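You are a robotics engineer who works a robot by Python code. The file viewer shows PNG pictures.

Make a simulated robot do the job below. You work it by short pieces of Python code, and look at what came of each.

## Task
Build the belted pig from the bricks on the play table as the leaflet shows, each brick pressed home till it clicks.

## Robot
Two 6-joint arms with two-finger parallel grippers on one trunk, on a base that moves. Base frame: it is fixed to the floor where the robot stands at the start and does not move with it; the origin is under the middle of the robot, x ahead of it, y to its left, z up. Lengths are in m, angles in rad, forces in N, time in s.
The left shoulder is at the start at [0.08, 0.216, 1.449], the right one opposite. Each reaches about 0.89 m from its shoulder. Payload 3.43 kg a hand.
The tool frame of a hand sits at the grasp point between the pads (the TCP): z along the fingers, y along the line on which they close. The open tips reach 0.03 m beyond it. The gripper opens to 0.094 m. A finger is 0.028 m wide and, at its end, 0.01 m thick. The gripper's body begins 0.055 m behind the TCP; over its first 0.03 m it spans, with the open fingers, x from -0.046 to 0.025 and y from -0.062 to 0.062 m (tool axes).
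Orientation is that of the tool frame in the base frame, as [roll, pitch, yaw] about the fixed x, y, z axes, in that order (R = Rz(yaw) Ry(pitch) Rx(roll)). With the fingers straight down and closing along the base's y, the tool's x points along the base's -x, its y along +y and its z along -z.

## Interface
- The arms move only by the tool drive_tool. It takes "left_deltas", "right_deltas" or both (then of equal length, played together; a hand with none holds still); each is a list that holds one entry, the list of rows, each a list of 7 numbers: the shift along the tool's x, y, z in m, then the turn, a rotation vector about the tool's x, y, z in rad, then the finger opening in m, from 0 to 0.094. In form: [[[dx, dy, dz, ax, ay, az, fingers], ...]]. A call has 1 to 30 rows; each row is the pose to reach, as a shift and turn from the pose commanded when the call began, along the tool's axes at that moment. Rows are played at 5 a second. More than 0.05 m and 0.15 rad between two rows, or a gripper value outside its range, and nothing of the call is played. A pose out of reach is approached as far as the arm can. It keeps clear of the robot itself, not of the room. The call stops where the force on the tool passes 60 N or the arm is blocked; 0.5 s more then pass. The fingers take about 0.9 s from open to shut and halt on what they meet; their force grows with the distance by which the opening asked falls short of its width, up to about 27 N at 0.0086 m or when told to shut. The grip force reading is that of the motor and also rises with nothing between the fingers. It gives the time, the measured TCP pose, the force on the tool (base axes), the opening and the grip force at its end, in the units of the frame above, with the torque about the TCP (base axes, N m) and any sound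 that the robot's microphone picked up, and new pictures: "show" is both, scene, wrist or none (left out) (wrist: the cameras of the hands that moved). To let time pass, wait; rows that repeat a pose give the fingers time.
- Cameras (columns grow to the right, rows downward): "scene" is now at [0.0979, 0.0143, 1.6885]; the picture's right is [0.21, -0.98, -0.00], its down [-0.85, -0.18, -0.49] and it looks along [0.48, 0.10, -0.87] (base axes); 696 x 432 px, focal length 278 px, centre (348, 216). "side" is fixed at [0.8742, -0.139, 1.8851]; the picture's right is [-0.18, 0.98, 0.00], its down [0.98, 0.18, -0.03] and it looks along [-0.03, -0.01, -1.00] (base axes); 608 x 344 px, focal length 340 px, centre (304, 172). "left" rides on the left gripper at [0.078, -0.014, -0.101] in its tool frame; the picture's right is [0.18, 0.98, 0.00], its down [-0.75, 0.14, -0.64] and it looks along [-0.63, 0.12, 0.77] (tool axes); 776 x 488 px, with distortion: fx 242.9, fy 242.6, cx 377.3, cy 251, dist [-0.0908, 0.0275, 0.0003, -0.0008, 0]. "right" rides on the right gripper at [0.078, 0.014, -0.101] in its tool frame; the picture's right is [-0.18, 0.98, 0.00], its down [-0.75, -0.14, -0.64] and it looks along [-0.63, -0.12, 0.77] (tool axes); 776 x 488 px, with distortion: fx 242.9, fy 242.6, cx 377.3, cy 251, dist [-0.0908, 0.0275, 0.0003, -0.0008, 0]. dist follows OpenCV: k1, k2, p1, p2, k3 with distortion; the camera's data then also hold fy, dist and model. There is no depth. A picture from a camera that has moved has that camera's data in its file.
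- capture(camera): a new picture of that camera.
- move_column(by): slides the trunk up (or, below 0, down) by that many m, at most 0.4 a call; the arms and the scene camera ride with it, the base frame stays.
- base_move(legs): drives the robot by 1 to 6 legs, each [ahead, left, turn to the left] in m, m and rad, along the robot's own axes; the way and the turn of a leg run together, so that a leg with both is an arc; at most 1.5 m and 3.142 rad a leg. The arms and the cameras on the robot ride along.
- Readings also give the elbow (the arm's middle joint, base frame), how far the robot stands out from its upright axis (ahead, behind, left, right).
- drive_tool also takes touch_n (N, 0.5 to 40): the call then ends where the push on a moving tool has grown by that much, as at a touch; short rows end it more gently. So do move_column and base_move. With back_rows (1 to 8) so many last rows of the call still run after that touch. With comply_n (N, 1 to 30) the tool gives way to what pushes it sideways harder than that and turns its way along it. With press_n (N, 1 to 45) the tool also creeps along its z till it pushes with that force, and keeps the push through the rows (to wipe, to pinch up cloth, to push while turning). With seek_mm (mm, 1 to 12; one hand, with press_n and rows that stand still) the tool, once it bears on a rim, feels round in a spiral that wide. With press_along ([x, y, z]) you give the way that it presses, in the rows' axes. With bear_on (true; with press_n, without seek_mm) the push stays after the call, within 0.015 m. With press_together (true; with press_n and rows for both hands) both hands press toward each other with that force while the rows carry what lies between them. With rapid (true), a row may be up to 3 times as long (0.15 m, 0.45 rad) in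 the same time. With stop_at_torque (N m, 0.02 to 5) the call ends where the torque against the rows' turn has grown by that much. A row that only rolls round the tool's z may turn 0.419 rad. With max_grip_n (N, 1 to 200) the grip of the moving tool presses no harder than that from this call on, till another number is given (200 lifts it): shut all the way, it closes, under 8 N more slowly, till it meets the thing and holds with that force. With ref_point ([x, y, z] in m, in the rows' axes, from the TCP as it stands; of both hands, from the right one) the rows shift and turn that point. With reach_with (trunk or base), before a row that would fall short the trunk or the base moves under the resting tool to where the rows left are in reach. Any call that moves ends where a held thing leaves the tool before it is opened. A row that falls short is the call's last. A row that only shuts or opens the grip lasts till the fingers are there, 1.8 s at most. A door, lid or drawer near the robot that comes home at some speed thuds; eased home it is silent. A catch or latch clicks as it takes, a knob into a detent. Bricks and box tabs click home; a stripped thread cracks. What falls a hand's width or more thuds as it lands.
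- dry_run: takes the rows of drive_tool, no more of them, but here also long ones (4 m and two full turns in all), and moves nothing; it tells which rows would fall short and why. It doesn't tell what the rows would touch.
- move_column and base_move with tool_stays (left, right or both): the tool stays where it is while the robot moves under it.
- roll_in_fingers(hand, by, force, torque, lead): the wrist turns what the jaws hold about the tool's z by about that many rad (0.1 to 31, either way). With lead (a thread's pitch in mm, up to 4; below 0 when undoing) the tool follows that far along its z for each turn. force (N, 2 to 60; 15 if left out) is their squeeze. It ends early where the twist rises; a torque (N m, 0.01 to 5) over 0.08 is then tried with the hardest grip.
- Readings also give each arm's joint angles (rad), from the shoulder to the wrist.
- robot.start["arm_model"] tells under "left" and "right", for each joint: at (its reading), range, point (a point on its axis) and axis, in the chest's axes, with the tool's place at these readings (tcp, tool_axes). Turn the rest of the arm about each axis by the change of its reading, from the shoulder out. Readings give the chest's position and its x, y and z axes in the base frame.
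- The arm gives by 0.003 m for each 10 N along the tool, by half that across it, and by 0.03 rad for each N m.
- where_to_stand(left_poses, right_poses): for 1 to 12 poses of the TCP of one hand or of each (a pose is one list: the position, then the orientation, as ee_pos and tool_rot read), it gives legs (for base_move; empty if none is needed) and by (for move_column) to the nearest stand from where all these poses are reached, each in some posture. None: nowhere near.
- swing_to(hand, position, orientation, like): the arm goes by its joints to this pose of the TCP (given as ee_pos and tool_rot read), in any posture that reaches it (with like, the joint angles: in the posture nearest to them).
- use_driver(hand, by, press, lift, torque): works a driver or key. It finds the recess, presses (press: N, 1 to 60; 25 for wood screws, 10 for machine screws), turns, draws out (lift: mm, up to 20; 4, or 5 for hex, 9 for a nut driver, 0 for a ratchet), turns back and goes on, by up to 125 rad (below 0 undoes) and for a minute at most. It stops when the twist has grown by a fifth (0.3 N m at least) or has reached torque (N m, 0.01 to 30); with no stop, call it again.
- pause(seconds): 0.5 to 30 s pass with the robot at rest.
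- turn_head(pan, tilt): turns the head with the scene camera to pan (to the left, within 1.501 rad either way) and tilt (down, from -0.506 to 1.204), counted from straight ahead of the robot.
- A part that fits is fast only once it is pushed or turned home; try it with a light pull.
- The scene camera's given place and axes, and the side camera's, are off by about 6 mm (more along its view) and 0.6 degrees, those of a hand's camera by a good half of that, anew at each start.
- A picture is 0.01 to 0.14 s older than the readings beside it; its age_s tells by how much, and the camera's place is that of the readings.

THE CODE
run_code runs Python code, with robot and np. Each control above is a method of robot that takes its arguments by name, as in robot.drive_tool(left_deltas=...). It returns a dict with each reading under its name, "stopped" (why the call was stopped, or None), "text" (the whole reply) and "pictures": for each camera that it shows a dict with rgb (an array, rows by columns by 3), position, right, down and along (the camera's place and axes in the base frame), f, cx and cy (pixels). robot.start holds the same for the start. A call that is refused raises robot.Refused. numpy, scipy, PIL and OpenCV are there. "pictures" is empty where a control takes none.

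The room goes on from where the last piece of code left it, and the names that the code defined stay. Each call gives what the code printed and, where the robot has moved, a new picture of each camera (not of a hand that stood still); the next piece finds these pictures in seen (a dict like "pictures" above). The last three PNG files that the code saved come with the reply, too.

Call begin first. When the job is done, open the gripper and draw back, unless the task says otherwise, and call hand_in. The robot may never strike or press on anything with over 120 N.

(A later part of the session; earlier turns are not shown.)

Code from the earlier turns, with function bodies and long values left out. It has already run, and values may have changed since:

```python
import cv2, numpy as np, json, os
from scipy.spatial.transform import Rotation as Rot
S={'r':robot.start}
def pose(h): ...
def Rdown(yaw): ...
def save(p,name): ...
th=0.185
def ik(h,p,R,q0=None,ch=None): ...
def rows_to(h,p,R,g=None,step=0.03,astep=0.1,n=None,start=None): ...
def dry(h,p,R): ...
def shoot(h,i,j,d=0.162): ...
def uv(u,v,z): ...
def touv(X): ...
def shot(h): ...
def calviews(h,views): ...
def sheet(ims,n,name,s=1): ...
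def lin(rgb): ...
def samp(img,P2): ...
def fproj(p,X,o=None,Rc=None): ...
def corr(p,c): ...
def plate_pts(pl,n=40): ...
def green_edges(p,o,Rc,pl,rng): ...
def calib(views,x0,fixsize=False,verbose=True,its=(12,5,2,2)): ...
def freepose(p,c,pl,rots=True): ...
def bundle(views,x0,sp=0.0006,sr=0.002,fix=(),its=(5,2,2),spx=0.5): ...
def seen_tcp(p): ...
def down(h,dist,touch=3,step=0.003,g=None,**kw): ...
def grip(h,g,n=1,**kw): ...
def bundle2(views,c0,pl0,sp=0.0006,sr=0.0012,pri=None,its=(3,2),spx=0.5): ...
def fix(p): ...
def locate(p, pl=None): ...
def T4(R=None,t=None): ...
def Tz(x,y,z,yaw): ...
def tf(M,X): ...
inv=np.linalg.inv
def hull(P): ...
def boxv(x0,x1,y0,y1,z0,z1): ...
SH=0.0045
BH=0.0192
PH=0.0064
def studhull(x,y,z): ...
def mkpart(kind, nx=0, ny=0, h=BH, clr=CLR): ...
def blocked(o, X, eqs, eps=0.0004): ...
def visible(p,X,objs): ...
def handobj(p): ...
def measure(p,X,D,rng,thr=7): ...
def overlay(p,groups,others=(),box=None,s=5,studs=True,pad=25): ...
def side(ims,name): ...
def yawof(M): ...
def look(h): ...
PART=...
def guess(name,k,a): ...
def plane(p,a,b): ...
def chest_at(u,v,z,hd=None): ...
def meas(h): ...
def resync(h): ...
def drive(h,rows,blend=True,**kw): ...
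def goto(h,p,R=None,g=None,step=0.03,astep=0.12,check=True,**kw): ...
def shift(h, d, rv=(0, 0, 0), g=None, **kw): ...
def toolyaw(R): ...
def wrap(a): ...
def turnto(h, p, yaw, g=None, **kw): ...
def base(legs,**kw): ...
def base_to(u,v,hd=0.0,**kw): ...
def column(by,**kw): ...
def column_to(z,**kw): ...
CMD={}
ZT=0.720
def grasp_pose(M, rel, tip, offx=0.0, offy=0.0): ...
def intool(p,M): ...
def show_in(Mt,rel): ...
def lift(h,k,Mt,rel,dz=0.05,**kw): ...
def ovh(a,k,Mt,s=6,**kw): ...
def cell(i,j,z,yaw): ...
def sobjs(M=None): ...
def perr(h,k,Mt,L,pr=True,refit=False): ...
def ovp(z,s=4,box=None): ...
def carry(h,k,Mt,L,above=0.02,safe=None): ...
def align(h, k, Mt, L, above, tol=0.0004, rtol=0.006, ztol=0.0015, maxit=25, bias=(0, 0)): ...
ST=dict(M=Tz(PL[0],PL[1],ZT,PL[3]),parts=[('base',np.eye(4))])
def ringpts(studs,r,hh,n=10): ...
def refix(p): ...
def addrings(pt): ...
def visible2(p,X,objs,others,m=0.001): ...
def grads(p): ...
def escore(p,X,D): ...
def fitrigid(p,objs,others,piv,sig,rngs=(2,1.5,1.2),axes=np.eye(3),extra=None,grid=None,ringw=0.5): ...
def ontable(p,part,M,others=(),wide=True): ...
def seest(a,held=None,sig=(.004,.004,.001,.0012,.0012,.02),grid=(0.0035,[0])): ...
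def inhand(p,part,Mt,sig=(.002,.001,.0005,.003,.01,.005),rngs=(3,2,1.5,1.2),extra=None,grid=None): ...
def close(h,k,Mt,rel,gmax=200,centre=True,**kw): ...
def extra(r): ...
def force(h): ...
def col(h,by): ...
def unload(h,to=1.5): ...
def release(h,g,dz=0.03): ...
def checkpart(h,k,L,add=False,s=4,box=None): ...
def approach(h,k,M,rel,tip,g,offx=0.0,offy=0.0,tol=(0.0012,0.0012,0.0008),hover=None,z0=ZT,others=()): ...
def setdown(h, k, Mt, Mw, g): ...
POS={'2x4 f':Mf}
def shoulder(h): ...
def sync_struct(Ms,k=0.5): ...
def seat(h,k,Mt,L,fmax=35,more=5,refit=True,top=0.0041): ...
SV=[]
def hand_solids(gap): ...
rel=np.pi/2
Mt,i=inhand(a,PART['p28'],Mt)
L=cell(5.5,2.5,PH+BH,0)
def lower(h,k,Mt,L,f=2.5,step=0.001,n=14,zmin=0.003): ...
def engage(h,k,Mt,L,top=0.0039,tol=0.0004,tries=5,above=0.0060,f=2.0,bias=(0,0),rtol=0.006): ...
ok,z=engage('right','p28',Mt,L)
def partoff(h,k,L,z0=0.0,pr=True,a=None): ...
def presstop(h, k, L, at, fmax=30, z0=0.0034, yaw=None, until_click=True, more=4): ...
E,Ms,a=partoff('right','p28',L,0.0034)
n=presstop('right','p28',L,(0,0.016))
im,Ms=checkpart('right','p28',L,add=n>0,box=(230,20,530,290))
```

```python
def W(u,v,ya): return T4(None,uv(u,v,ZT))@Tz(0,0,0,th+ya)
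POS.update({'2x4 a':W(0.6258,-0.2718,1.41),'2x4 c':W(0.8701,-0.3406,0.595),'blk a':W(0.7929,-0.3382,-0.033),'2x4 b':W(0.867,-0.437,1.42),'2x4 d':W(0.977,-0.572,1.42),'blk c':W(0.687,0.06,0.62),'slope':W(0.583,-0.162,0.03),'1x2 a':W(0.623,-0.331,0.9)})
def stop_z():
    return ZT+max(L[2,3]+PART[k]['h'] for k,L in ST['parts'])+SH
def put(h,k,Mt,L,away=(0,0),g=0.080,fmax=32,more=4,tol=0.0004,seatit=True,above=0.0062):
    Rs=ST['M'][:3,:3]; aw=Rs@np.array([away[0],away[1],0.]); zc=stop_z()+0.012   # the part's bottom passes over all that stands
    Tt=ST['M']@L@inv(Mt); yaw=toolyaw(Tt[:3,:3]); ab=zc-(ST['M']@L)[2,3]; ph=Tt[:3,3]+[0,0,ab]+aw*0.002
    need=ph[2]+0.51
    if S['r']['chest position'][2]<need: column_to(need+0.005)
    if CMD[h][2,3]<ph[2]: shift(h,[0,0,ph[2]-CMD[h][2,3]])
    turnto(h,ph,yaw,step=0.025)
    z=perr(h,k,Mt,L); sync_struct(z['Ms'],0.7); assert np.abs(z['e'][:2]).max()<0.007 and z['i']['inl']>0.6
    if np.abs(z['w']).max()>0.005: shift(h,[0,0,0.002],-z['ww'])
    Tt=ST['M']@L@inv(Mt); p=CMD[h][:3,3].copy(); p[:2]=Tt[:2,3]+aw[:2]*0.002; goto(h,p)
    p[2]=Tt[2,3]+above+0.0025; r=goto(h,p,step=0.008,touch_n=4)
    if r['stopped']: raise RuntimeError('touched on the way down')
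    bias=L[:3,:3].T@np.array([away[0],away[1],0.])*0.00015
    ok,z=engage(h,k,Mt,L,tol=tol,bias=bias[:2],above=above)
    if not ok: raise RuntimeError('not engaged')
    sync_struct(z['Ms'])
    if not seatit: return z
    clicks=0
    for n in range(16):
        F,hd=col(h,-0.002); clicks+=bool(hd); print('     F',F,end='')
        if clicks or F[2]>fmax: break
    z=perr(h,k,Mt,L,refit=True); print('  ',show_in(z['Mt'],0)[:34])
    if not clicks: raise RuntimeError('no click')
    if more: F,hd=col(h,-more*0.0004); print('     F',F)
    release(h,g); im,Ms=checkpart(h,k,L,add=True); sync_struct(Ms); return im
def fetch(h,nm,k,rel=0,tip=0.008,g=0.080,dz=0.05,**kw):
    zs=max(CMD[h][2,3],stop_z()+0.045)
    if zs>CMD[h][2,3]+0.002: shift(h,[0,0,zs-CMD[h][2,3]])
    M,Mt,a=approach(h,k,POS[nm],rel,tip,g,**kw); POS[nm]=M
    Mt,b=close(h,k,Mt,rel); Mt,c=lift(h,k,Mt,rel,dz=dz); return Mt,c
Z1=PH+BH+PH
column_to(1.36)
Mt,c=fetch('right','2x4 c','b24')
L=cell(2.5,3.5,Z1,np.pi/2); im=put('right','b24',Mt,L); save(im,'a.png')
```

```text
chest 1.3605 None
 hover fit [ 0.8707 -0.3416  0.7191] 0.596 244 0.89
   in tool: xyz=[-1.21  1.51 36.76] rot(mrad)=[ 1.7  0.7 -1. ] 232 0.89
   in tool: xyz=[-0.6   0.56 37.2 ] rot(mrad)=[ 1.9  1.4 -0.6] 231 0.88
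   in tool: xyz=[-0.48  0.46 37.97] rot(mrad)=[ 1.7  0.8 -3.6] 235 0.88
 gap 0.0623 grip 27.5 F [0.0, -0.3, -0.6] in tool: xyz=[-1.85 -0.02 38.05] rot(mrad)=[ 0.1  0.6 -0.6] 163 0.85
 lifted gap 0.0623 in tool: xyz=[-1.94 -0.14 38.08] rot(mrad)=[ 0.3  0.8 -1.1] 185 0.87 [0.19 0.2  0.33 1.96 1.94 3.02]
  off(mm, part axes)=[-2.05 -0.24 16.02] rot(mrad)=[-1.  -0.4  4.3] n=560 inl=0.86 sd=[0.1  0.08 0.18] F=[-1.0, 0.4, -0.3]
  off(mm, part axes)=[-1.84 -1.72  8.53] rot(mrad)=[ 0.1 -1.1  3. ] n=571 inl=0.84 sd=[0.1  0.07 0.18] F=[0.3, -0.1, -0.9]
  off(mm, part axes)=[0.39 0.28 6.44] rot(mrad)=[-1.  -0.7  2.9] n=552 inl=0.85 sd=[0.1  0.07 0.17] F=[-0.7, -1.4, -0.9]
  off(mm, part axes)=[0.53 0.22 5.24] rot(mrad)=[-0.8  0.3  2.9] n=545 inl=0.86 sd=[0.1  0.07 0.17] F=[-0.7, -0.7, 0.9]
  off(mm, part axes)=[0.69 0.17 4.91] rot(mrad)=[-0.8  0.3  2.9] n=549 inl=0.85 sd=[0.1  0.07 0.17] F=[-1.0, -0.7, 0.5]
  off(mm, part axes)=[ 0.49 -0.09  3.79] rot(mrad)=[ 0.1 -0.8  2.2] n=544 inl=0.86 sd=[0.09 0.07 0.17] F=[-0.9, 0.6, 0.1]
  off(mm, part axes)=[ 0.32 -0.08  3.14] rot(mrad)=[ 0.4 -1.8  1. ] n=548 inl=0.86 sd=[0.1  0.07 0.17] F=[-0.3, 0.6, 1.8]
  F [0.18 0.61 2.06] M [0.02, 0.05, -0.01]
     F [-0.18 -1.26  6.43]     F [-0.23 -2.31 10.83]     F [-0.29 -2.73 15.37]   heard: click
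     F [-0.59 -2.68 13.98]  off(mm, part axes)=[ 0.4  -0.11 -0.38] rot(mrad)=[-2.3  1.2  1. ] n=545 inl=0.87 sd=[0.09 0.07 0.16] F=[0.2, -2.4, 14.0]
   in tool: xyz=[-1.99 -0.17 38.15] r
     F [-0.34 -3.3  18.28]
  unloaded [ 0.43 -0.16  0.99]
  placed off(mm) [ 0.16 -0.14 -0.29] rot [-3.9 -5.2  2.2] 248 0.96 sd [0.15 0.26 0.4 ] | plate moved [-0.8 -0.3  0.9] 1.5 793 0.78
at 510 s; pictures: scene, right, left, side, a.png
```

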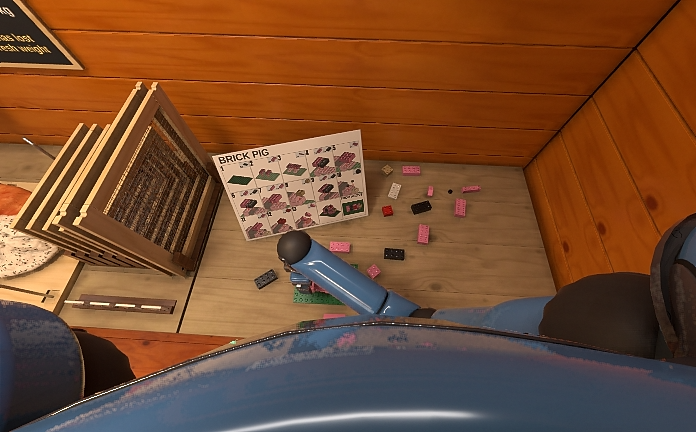

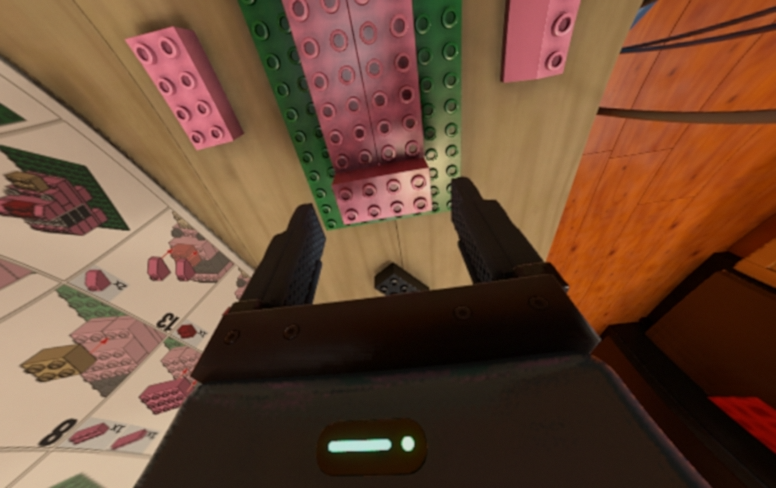

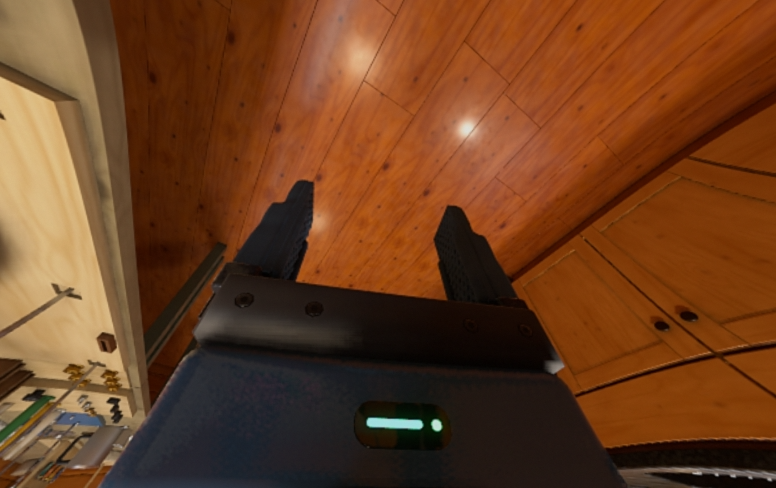

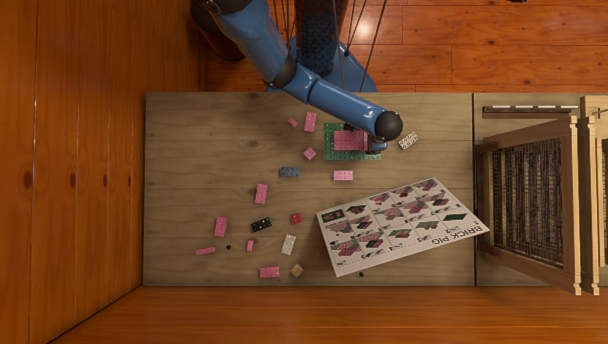

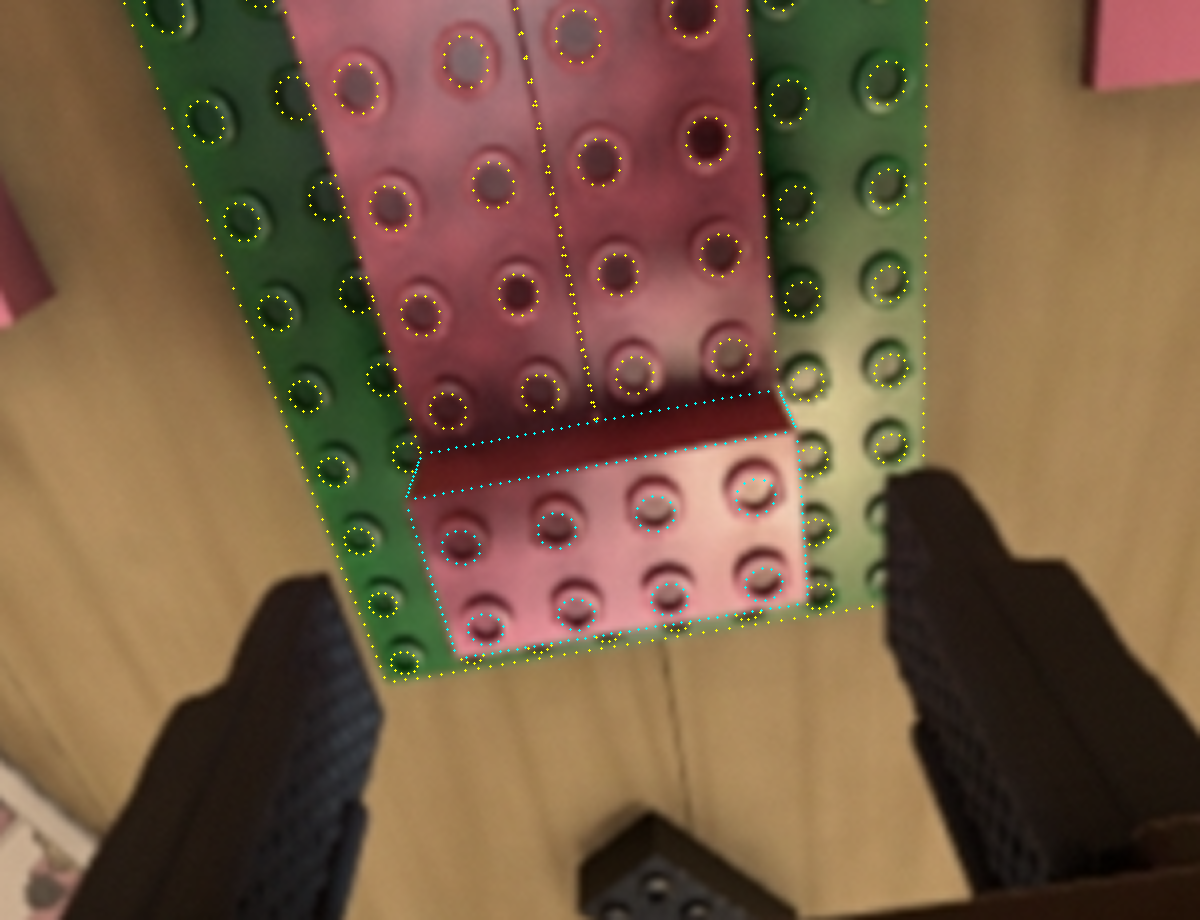

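```python
column_to(1.36)
Mt,c=fetch('right','blk c','b24',offx=-0.001)
L=cell(4.5,3.5,Z1,np.pi/2); im=put('right','b24',Mt,L,away=(0,-1)); side([ovh(c,'b24',Mt,s=4),im],'a.png')
```

```text
chest 1.3603 None
goto right stopped None err [ 0.012  -0.055   0.0001] 0.383
goto right stopped None err [ 0.012  -0.0552  0.0408] 0.375
 hover fit [0.6869 0.0611 0.7197] 0.651 201 0.88
goto right stopped None err [ 0.0122 -0.0562  0.0408] 0.343
goto right stopped None err [ 0.0122 -0.0562  0.0685] 0.343
   in tool: xyz=[-48.35  32.17 106.43] rot(mrad)=[ -0.1  -2.7 342.8] 200 0.89
goto right stopped None err [ 0.0082 -0.0392  0.048 ] 0.0
   in tool: xyz=[-48.46  32.24 106.42] rot(mrad)=[ -0.   -2.7 343.6] 201 0.91
goto right stopped None err [ 0.0082 -0.0392  0.048 ] 0.0
   in tool: xyz=[-48.38  32.2  106.31] rot(mrad)=[ -0.   -2.8 344.1] 204 0.89
goto right stopped None err [ 0.0047 -0.0224  0.0274] 0.0
   in tool: xyz=[-48.38  32.2  106.32] rot(mrad)=[ -0.   -2.7 343.2] 199 0.88
goto right stopped None err [ 0.0047 -0.0224  0.0274] 0.0
   in tool: xyz=[-48.45  32.23 106.43] rot(mrad)=[ -0.1  -2.7 343.6] 198 0.9
goto right stopped None err [ 0.0047 -0.0224  0.0274] 0.0
   in tool: xyz=[-48.36  32.22 106.31] rot(mrad)=[ -0.1  -2.7 343.8] 203 0.87
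goto right stopped None err [ 0.0047 -0.0224  0.0274] 0.0
   in tool: xyz=[-48.44  32.22 106.42] rot(mrad)=[ -0.   -2.7 344.2] 198 0.89
goto right stopped None err [ 0.0047 -0.0224  0.0274] 0.0
   in tool: xyz=[-48.46  32.24 106.44] rot(mrad)=[ -0.1  -2.7 343.7] 201 0.89
goto right stopped None err [ 0.0047 -0.0224  0.0274] 0.0
 gap 0.0001 grip 21.2 F [-0.7, 0.0, -0.3] in tool: xyz=[-46.8   -0.14 106.46] rot(mrad)=[-0.  -2.8 -0.2] 26 0.54
 lifted gap 0.0001 in tool: xyz=[-47.87  -0.21 106.44] rot(mrad)=[-0.  -2.8 -0.1] 14 0.57 [0.58 0.7  0.4  2.   2.   3.99]
chest 1.4104 None
  off(mm, part axes)=[-3.75  1.27 36.66] rot(mrad)=[ 3.6 -7.2 -3. ] n=891 inl=0.63 sd=[0.17 0.17 0.33] F=[-1.0, -0.6, -1.4]
  off(mm, part axes)=[-3.16 -1.26  8.79] rot(mrad)=[4.8 5.9 4.8] n=863 inl=0.67 sd=[0.14 0.14 0.28] F=[1.4, 0.3, 1.0]
  off(mm, part axes)=[0.12 0.06 5.76] rot(mrad)=[1.6 5.8 3.7] n=869 inl=0.68 sd=[0.13 0.13 0.26] F=[0.3, 0.0, -0.2]
  off(mm, part axes)=[0.21 0.12 4.79] rot(mrad)=[2.5 3.6 3.4] n=873 inl=0.67 sd=[0.13 0.13 0.26] F=[-0.3, 0.4, -0.4]
  off(mm, part axes)=[0.43 0.08 3.35] rot(mrad)=[3.1 4.  4.5] n=858 inl=0.71 sd=[0.13 0.13 0.26] F=[-1.3, 0.1, -0.1]
  off(mm, part axes)=[-0.43  0.01  2.  ] rot(mrad)=[2.6 4.2 4.6] n=860 inl=0.72 sd=[0.13 0.13 0.26] F=[0.0, -0.3, 0.1]
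  F [-0.25 -0.82  0.18] M [0.0, -0.02, 0.02]
     F [-0.03 -0.25 -0.22]     F [-0.21 -0.24  0.01]     F [-0.24 -0.22 -0.23]     F [0.05 0.25 0.03]     F [ 0.02  0.2  -0.31]     F [-0.05 -0.23 -0.44]     F [-0.45 -0.43  0.11]     F [ 0.19 -0.07 -0.16]     F [-0.07 -0.25 -0.34]     F [-0.03  0.28 -0.36]     F [ 0.08 -0.22 -0.21]     F [ 0.11  0.01 -0.01]     F [-0.02  0.17 -0.14]     F [-0.15  0.24 -0.58]     F [-0.2  -0.37  0.29]     F [-0.14  0.18  0.53]  off(mm, part axes)=[ -0.29   1.49 -29.09] rot(mrad)=[3.1 4.5 4. ] n=842 inl=0.82 sd=[0.09 0.09 0.19] F=[0.5, 0.4, -0.8]
   in tool: xyz=[-47.27   0.94 106.47
Traceback (most recent call last):
  File "code49", line 4, in <module>
    L=cell(4.5,3.5,Z1,np.pi/2); im=put('right','b24',Mt,L,away=(0,-1)); side([ovh(c,'b24',Mt,s=4),im],'a.png')
                                   ~~~^^^^^^^^^^^^^^^^^^^^^^^^^^^^^^^^
  File "code48", line 28, in put
    if not clicks: raise RuntimeError('no click')
                   ^^^^^^^^^^^^^^^^^^^^^^^^^^^^^^
RuntimeError: no click
at 549 s; pictures: scene, right, left, side
```

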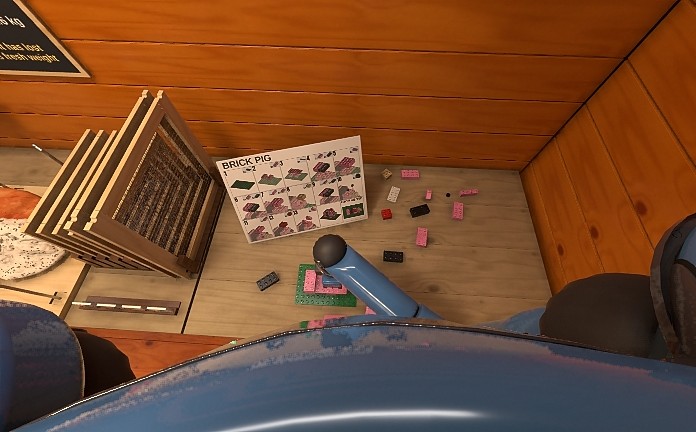

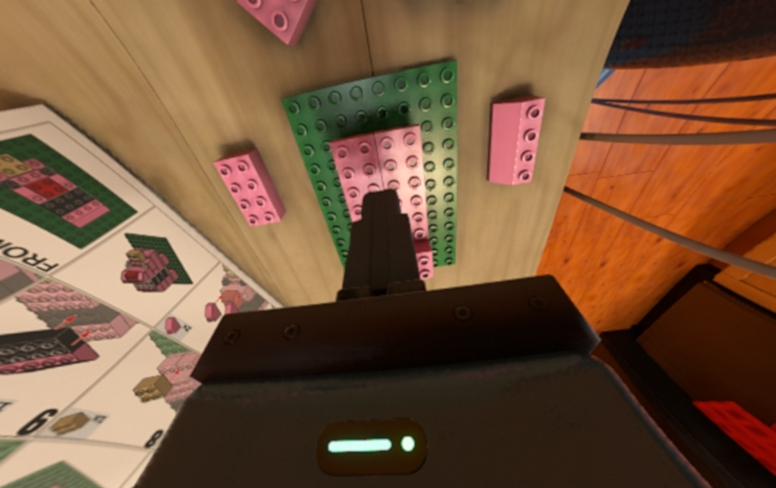

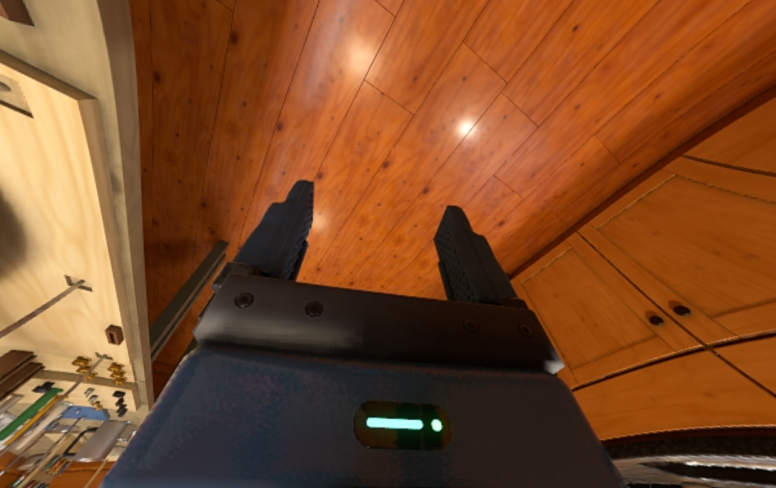

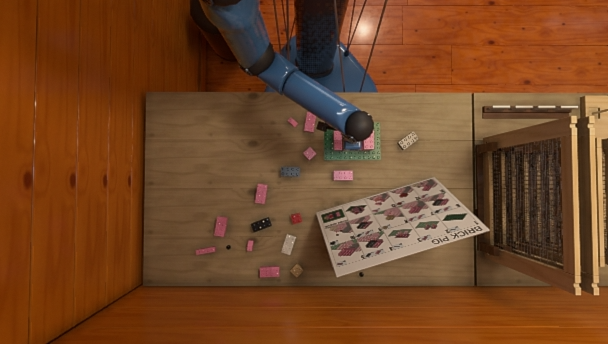

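```python
def goto(h,p,R=None,g=None,step=0.03,astep=0.12,check=True,**kw):
    R=CMD[h][:3,:3] if R is None else R; p=np.array(p,float)
    if check:
        q,e=ik(h,p,R)
        if e>2e-3: raise RuntimeError(f'out of reach {touv(p)} e={e:.4f} q={q}')
    while True:
        rows=rows_to(h,p,R,g,step,astep,start=(CMD[h][:3,3],CMD[h][:3,:3]))
        r=drive(h,rows[:30],**kw)
        if len(rows)<=30 or r['stopped']: break
    pp,RR=pose(h); e=np.linalg.norm(pp-p); ea=np.linalg.norm(Rot.from_matrix(RR@R.T).as_rotvec())
    if r['stopped'] or e>0.005 or ea>0.02: print('goto',h,'stopped',r['stopped'],'err',pp-p,round(ea,3))
    if r['stopped'] and 'touch_n' not in kw: raise RuntimeError('stopped')
    if not r['stopped'] and (e>0.008 or ea>0.04): raise RuntimeError('fell short')
    return r
_close=close
def close(h,k,Mt,rel,**kw):
    assert np.abs(Mt[1,3])<0.004 and Mt[2,3]<0.056, 'part not between the fingers'
    M_,a=_close(h,k,Mt,rel,**kw)
    assert S['r'][h+'_finger_gap']>0.006, 'empty fingers'
    return M_,a
shift('right',[0,0,0.02],g=0.08)
print(dry('right',uv(0.687,0.06,0.83),Rdown(th+0.65)))
Mt,c=fetch('right','blk a','b24',offx=-0.001)
L=cell(4.5,3.5,Z1,np.pi/2); im=put('right','b24',Mt,L,away=(0,-1)); side([ovh(c,'b24',Mt,s=4),im],'a.png')
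```

```text
right hand would fall short: row 6, 7 (row 6: the arm would meet the robot's body; short by 0.027 m and 0.122 rad; no clear posture reaches the last pose from here; it does with the base 0.0 m ahead and 0.1 to the left; it does with the tool turned by [-0.017, 0.262, 0.0] rad about the base axes; with reach_with the robot looks for a place from which the rows are in reach)
 hover fit [ 0.7928 -0.3388  0.7186] -0.034 224 0.74
   in tool: xyz=[-2.16  0.43 38.95] rot(mrad)=[-1.6  5.3 -2.1] 203 0.84
   in tool: xyz=[-2.3   0.42 37.81] rot(mrad)=[-4.1  2.4 -2. ] 210 0.84
   in tool: xyz=[-0.97 -0.06 37.94] rot(mrad)=[-2.3  0.5 -0.8] 216 0.84
 gap 0.0622 grip 26.2 F [-0.5, 0.0, 1.6] in tool: xyz=[-1.12 -0.15 38.1 ] rot(mrad)=[0.  0.6 0. ] 169 0.83
 lifted gap 0.0622 in tool: xyz=[-1.16 -0.09 38.25] rot(mrad)=[-0.   0.7  0.7] 163 0.9 [0.2  0.22 0.31 1.96 1.97 3.11]
  off(mm, part axes)=[-1.8   1.32 35.96] rot(mrad)=[ 0.4 -1.9  3.5] n=709 inl=0.86 sd=[0.1  0.08 0.17] F=[0.6, -1.1, 0.1]
  off(mm, part axes)=[-3.18 -0.4   8.94] rot(mrad)=[-0.6 -2.2  1.8] n=688 inl=0.87 sd=[0.07 0.06 0.13] F=[0.2, -0.6, 0.7]
  off(mm, part axes)=[-0.5  -0.13  5.44] rot(mrad)=[-0.4 -0.8  1.5] n=698 inl=0.87 sd=[0.06 0.05 0.13] F=[0.6, -0.8, 0.7]
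  off(mm, part axes)=[-0.44 -0.2   4.7 ] rot(mrad)=[-0.9 -3.   1.7] n=691 inl=0.86 sd=[0.06 0.05 0.13] F=[0.2, -0.2, 0.5]
  off(mm, part axes)=[-0.32 -0.21  3.51] rot(mrad)=[-1.4 -3.3  1.8] n=690 inl=0.86 sd=[0.06 0.05 0.13] F=[0.3, 0.1, -0.2]
  off(mm, part axes)=[-0.17 -0.29  2.39] rot(mrad)=[-0.3 -3.2  1.7] n=687 inl=0.87 sd=[0.06 0.05 0.13] F=[-0.3, -0.2, 0.0]
  F [0.05 0.04 0.38] M [-0.01, 0.0, 0.0]
     F [ 1.25 -0.57  5.5 ]     F [-0.69 -1.4  10.69]     F [-0.9  -2.74 14.84]     F [-0.75 -2.83 17.36]     F [-1.66 -1.39 16.82]     F [-1.68 -2.56 17.49]   heard: click
     F [-0.99 -3.26 21.9 ]  off(mm, part axes)=[ 0.93 -0.23 -1.75] rot(mrad)=[-4.  -0.3  0.1] n=710 inl=0.86 sd=[0.06 0.05 0.11] F=[-1.3, -2.7, 21.9]
   in tool: xyz=[-1.15 -0.24 38.03] r
     F [-1.26 -3.98 25.91]
  unloaded [-0.18  0.38  0.58]
  placed off(mm) [ 0.63 -0.18 -0.64] rot [ -0.3 -13.3   5.4] 192 0.9 sd [0.15 0.28 0.42] | plate moved [ 0.3 -1.3 -0.3] 2.4 947 0.82
at 586 s; pictures: scene, right, left, side, a.png
```

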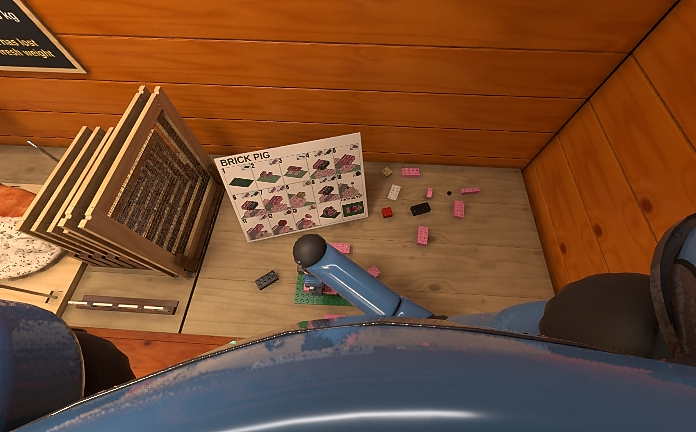

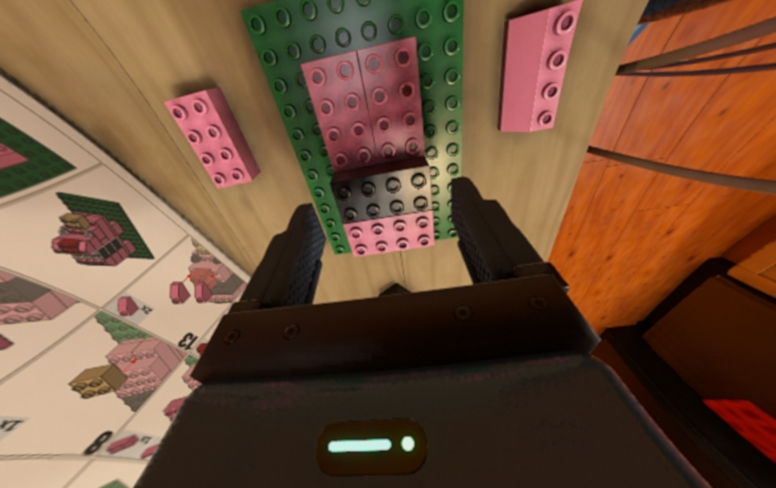

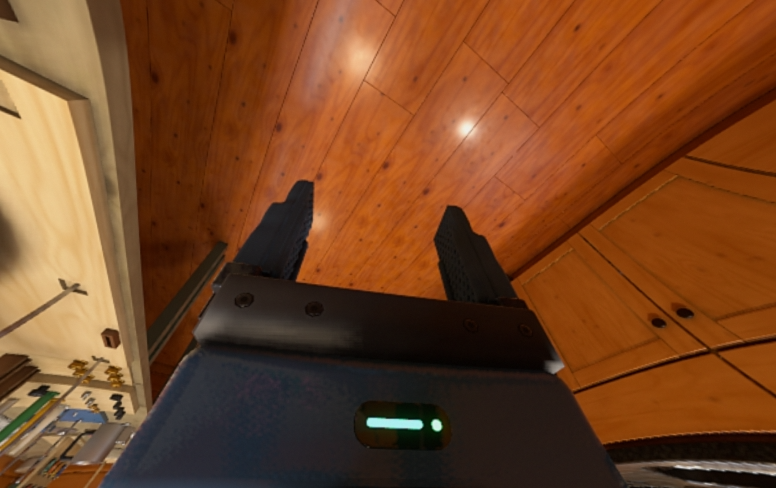

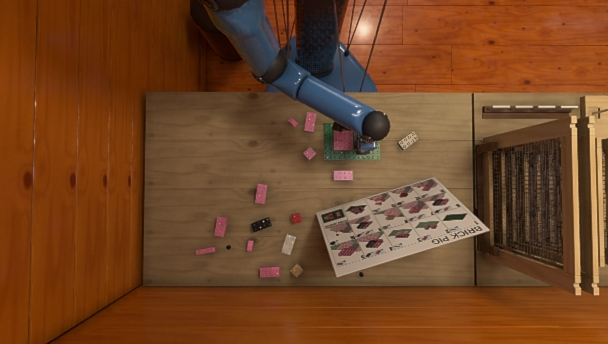

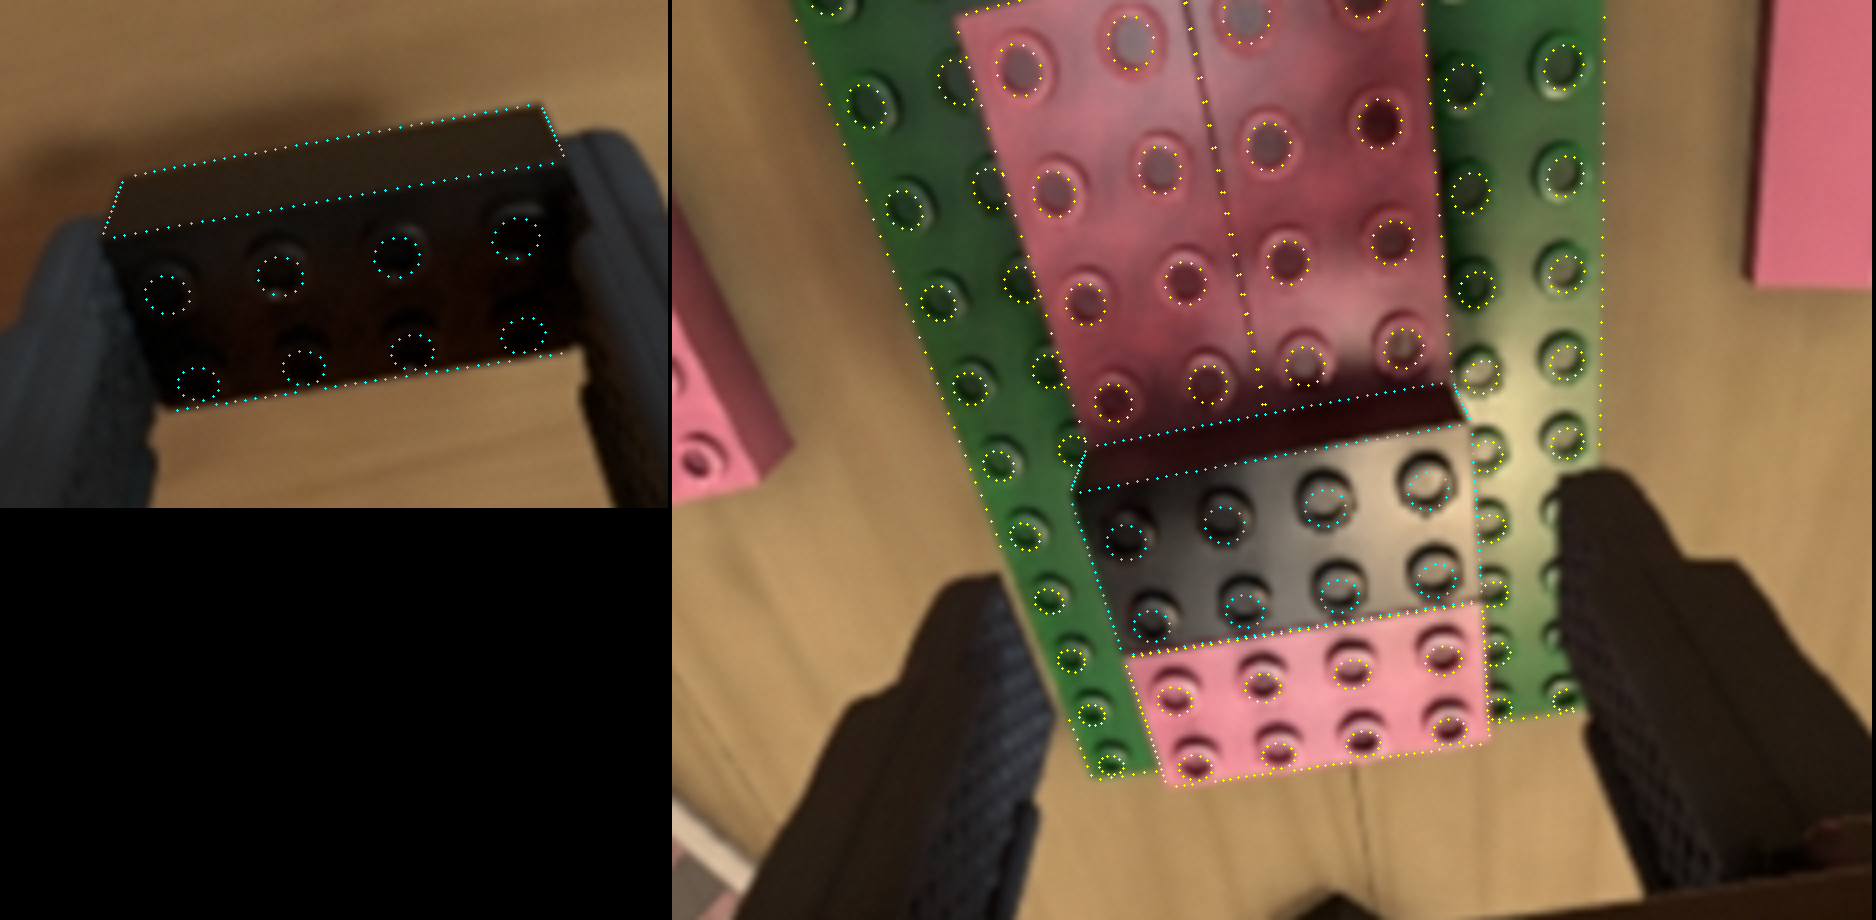

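```python
GAM=[2.2]
def measure(p,X,D,rng,thr=7):
    a=fproj(p,X); t=fproj(p,X+D*1e-4)-a; ln=np.linalg.norm(t,axis=1); t/=np.maximum(ln,1e-9)[:,None]; n=np.c_[-t[:,1],t[:,0]]
    ss=np.arange(-rng-2.5,rng+2.51,0.25); key='lin%.2f'%GAM[0]
    if key not in p: p[key]=(p['rgb']/255.)**GAM[0]
    pl=np.mean([samp(p[key],a[:,None,:]+ss[None,:,None]*n[:,None,:]+w*t[:,None,:]) for w in(-1,0,1)],0); pr=255*np.maximum(pl,0)**(1/GAM[0])
    def mag(pr):
        dd=pr[:,6:]-pr[:,:-6]; ch=dd-dd.mean(2,keepdims=True); return np.sqrt((dd**2).sum(2)/3+2*(ch**2).sum(2))
    g=mag(pl); gg=mag(pr); s=ss[3:-3]
    w=gg*np.exp(-.5*(s/(rng*.9))**2); w[:,:6]=0;w[:,-6:]=0
    pk=(g>=np.roll(g,1,1))&(g>=np.roll(g,-1,1)); m=np.argmax(w*pk,1); m=np.clip(m,4,len(s)-5); k=np.arange(len(X))
    W=np.stack([g[k,m+i] for i in range(-4,5)],1); gm=g[k,m]; W=np.maximum(W-0.6*gm[:,None],0); gm=gg[k,m]
    e=s[m]+0.25*(W*np.arange(-4,5)).sum(1)/np.maximum(W.sum(1),1e-9)
    ok=(gm>thr)&pk[k,m]&(w[k,m]>0)&(a[:,0]>6)&(a[:,0]<769)&(a[:,1]>6)&(a[:,1]<481)&(ln>0.04)
    return ok,a+e[:,None]*n,n,np.minimum(1,gm/35)
a=look('right')
for gam in (1.0,1.6,2.2):
    GAM[0]=gam
    M_,i=inhand(c,PART['b24'],Mt,sig=(.003,.001,.003,.002,.002,.004)); print(gam,show_in(M_,0),i['n'],round(i['inl'],2),i['sd'][:3]*1000)
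    for p,nm,k in ((SV[4],'blk b','b24'),(SV[3],'red','b22'),(SV[3],'long b','p28'),(SV[2],'2x4 e','b24')):
        M=POS[nm]; Md,i=fitrigid(p,[(PART[k],M)],[handobj(p)],M[:3,3],[.01,.01,.01,1e-4,1e-4,.1],rngs=(3,2,1.5,1.2)); print('   ',nm,np.round(i['d'][:3]*1000,2),round(i['inl'],2),round(i['sd'][2]*1000,2))
    parts=ST['parts']
    for q in range(1,len(parts)):
        k,L_=parts[q]; ST['parts']=parts[:q]+parts[q+1:]
        if q>=3: partoff('right',k,L_,a=a)
    ST['parts']=parts
```

```text
1.0 in tool: xyz=[-1.36 -0.04 38.6 ] rot(mrad)=[-0.   0.8  1. ] 164 0.86 [0.2961 0.2352 0.4955]
    blk b [-0.38  0.16 -1.02] 0.95 0.86
    red [-0.38  0.55 -1.53] 1.0 0.69
    long b [1.39 1.09 0.75] 0.54 0.46
    2x4 e [-0.52  0.04  0.79] 0.78 0.77
  part off(mm) [ 0.47  0.03 -0.8 ] rot [ 2.9 -8.2 -1.3] 148 0.83 sd [0.31 0.14 0.92]
  part off(mm) [-0.39 -0.09 -0.51] rot [0.7 7.5 0.9] 136 0.96 sd [0.25 0.15 0.93]
  part off(mm) [-0.51  0.12  0.79] rot [-1.2  4.9 -0.1] 186 0.86 sd [0.21 0.49 0.51]
  part off(mm) [ 1.02 -0.18 -0.59] rot [  0.5 -33.2   1.2] 190 0.92 sd [0.19 0.32 0.41]
1.6 in tool: xyz=[-0.71 -0.08 37.43] rot(mrad)=[-0.   0.7  1.2] 173 0.92 [0.2466 0.1636 0.4168]
    blk b [-0.04  0.12 -0.28] 0.94 0.88
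    red [-0.32  0.46 -1.37] 0.98 0.72
    long b [1.97 1.24 0.56] 0.76 0.42
    2x4 e [-0.21  0.06  0.38] 0.75 0.79
  part off(mm) [ 0.15  0.07 -0.76] rot [ 2.6 -0.7 -1.6] 144 0.88 sd [0.3  0.14 0.9 ]
  part off(mm) [-0.16 -0.02 -0.82] rot [4.1 1.7 0. ] 134 0.98 sd [0.25 0.15 0.93]
  part off(mm) [ 0.06  0.11 -0.16] rot [-3.8  5.   0.5] 186 0.94 sd [0.21 0.49 0.51]
  part off(mm) [ 0.78 -0.22 -0.12] rot [ -1.1 -27.   -1. ] 190 0.92 sd [0.19 0.31 0.4 ]
2.2 in tool: xyz=[-0.35 -0.04 36.78] rot(mrad)=[0.  0.6 1. ] 165 0.93 [0.2371 0.1637 0.4013]
    blk b [0.22 0.1  0.28] 0.92 0.91
    red [-0.5   0.73 -1.8 ] 0.93 0.76
    long b [2.34 1.14 0.24] 0.82 0.4
    2x4 e [-0.12  0.08  0.13] 0.73 0.81
  part off(mm) [ 0.06  0.11 -1.24] rot [ 4.3  2.5 -0.2] 137 0.91 sd [0.3  0.14 0.9 ]
  part off(mm) [-0.05 -0.   -1.06] rot [ 6.3 -2.7  0.2] 134 0.96 sd [0.25 0.15 0.93]
  part off(mm) [ 0.43  0.11 -0.87] rot [-5.9  5.7  1. ] 186 0.97 sd [0.21 0.49 0.51]
  part off(mm) [ 0.45 -0.26  0.38] rot [ -1.3 -18.2  -0.6] 212 0.72 sd [0.19 0.31 0.43]
at 586 s; pictures: none, as the robot has not moved
```

```python
GAM[0]=2.0
POS['2x4 b']=W(0.867,-0.437,1.42-np.pi); rel=np.pi/2
column_to(1.36)
Mt,c=fetch('right','2x4 b','b24',rel=rel,g=0.048)
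L=cell(7.5,4.5,Z1,0); im=put('right','b24',Mt,L,away=(0,-1),g=0.042); side([ovh(c,'b24',Mt,s=4),im],'a.png')
for nm in ('2x4 a','slope','1x2 a'):
    M=POS[nm]; print(nm,dry('right',M[:3,3]+[0,0,0.04],Rdown(th)))
```

```text
chest 1.3644 None
 hover fit [ 0.8679 -0.4369  0.7201] -1.716 235 0.96
   in tool: xyz=[ 1.5   0.27 38.34] rot(mrad)=[-1.6  1.7 -2.9] 225 0.97
   in tool: xyz=[ 0.85  1.23 38.37] rot(mrad)=[-0.8  2.1 -2.5] 230 0.94
   in tool: xyz=[-0.42  0.2  36.21] rot(mrad)=[-0.3  1.8 -0.8] 224 0.94
   in tool: xyz=[ 0.15  0.03 39.24] rot(mrad)=[-1.3  2.8 -2.6] 228 0.94
   in tool: xyz=[ 0.14  0.77 37.48] rot(mrad)=[-0.   1.2 -2.9] 229 0.95
 gap 0.0306 grip 27.0 F [0.7, 0.6, 0.5] in tool: xyz=[ 0.12 -0.01 37.39] rot(mrad)=[-0.   0.7  0.9] 175 0.91
 lifted gap 0.0306 in tool: xyz=[ 0.14  0.02 37.25] rot(mrad)=[-0.1  0.1  1.4] 170 0.95 [0.17 0.11 0.29 1.98 1.94 2.93]
  off(mm, part axes)=[-0.64 -2.04 36.52] rot(mrad)=[ 4.   4.  -1.3] n=602 inl=0.88 sd=[0.1  0.1  0.22] F=[0.0, -0.6, -0.5]
  off(mm, part axes)=[-0.29 -2.34  8.27] rot(mrad)=[ 2.8  4.8 -1.8] n=570 inl=0.88 sd=[0.09 0.08 0.19] F=[0.4, 0.1, -0.4]
  off(mm, part axes)=[ 0.74 -0.16  6.73] rot(mrad)=[ 4.3  4.4 -2.3] n=619 inl=0.89 sd=[0.08 0.07 0.18] F=[-0.1, -0.3, -0.6]
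  off(mm, part axes)=[-1.04 -0.66  6.35] rot(mrad)=[ 3.4  5.2 -1.9] n=582 inl=0.89 sd=[0.09 0.08 0.19] F=[-0.2, 0.4, -0.9]
  off(mm, part axes)=[-0.96  0.42  6.08] rot(mrad)=[ 3.4  4.8 -1.8] n=592 inl=0.91 sd=[0.08 0.07 0.18] F=[-0.8, -0.1, -0.2]
  off(mm, part axes)=[0.16 0.42 6.21] rot(mrad)=[ 1.9  3.7 -1.9] n=596 inl=0.90 sd=[0.08 0.07 0.18] F=[-0.5, 0.1, -0.4]
  off(mm, part axes)=[-0.13  0.41  6.71] rot(mrad)=[ 1.4  3.9 -1.8] n=592 inl=0.91 sd=[0.08 0.07 0.19] F=[0.9, -0.2, -0.8]
  off(mm, part axes)=[-1.06 -0.42  6.37] rot(mrad)=[ 2.8  3.  -2.1] n=587 inl=0.90 sd=[0.09 0.07 0.19] F=[0.9, -0.1, 0.5]
  off(mm, part axes)=[-0.88 -1.01  6.46] rot(mrad)=[ 3.2  3.5 -2.1] n=563 inl=0.88 sd=[0.09 0.07 0.19] F=[-0.5, -0.9, 0.7]
  off(mm, part axes)=[ 0.36 -0.33  6.09] rot(mrad)=[ 2.7  3.4 -1.9] n=601 inl=0.89 sd=[0.09 0.07 0.19] F=[-0.2, -0.4, 0.3]
  off(mm, part axes)=[ 0.33 -1.29  4.75] rot(mrad)=[ 2.5  4.3 -2. ] n=567 inl=0.88 sd=[0.08 0.07 0.18] F=[0.6, 0.1, 0.4]
  off(mm, part axes)=[ 0.49 -0.99  4.22] rot(mrad)=[ 2.7  4.2 -1.9] n=553 inl=0.89 sd=[0.09 0.07 0.19] F=[-0.2, 0.2, 0.5]
  off(mm, part axes)=[ 0.41 -0.98  3.56] rot(mrad)=[ 3.6  1.  -2.6] n=560 inl=0.86 sd=[0.09 0.08 0.19] F=[0.6, -0.6, 1.2]
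  off(mm, part axes)=[ 0.42 -0.97  3.56] rot(mrad)=[ 3.5  0.4 -2.7] n=556 inl=0.87 sd=[0.09 0.07 0.19] F=[0.8, -1.6, 3.9]
  F [-0.01 -0.29  3.19] M [-0.02, -0.02, 0.01]
  not in; retry
  off(mm, part axes)=[ 0.4  -0.84  4.34] rot(mrad)=[ 2.8  5.9 -1.7] n=561 inl=0.89 sd=[0.08 0.07 0.18] F=[-0.4, 0.5, -0.5]
  off(mm, part axes)=[-0.1  -0.57  6.58] rot(mrad)=[ 1.1  4.  -1.7] n=596 inl=0.89 sd=[0.08 0.07 0.18] F=[0.1, 0.2, -0.8]
  off(mm, part axes)=[-0.08 -0.55  5.57] rot(mrad)=[ 2.2  2.5 -2.2] n=578 inl=0.88 sd=[0.08 0.07 0.18] F=[0.6, 0.3, -0.4]
  off(mm, part axes)=[0.22 0.03 6.22] rot(mrad)=[ 3.3  3.6 -2.1] n=596 inl=0.89 sd=[0.08 0.07 0.18] F=[0.3, -0.2, -1.6]
  off(mm, part axes)=[0.27 0.19 5.19] rot(mrad)=[ 3.6  2.5 -2.3] n=603 inl=0.88 sd=[0.08 0.07 0.18] F=[0.5, 0.8, 0.2]
  off(mm, part axes)=[0.33 0.4  3.93] rot(mrad)=[ 2.6  2.7 -2.1] n=597 inl=0.89 sd=[0.09 0.07 0.19] F=[-0.1, 0.5, -0.2]
  off(mm, part axes)=[0.32 0.32 3.94] rot(mrad)=[ 2.5  2.8 -2.1] n=606 inl=0.89 sd=[0.08 0.07 0.18] F=[0.2, 0.3, 1.2]
  off(mm, part axes)=[-0.16  0.    2.87] rot(mrad)=[ 2.6  1.7 -2.8] n=575 inl=0.87 sd=[0.08 0.07 0.18] F=[0.0, -0.6, 3.2]
  F [ 0.19 -0.82  2.48] M [0.01, 0.0, 0.05]
     F [-0.25 -1.15  5.35]     F [-0.61 -2.9  10.35]     F [-0.56 -3.61 15.38]     F [-0.84 -4.25 20.05]     F [-0.61 -4.22 18.78]   heard: click
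     F [-1.05 -4.88 21.84]  off(mm, part axes)=[-0.01  0.18 -0.82] rot(mrad)=[ 2.3  1.  -2.6] n=555 inl=0.86 sd=[0.09 0.07 0.18] F=[-1.5, -3.8, 21.5]
   in tool: xyz=[ 0.   -0.06 37.27] r
     F [-1.09 -4.62 24.32]
  unloaded [0.32 0.14 0.99]
  placed off(mm) [ 0.12  0.28 -1.25] rot [ 2.   0.1 -2.9] 217 0.94 sd [0.16 0.31 0.48] | plate moved [0.3 0.1 0.4] 2.1 847 0.84
2x4 a every row is in reach
slope right hand would fall short: row 12 (row 12: the arm would meet the robot's body; short by 0.004 m and 0.052 rad; no clear posture reaches the last pose from here; it does with the base 0.0 m ahead and 0.1 to the left; it does with the tool turned by [-0.209, 0.14, 0.0] rad about the base axes; with reach_with the robot looks for a place from which the rows are in reach)
1x2 a every row is in reach
at 643 s; pictures: scene, right, left, side, a.png
```

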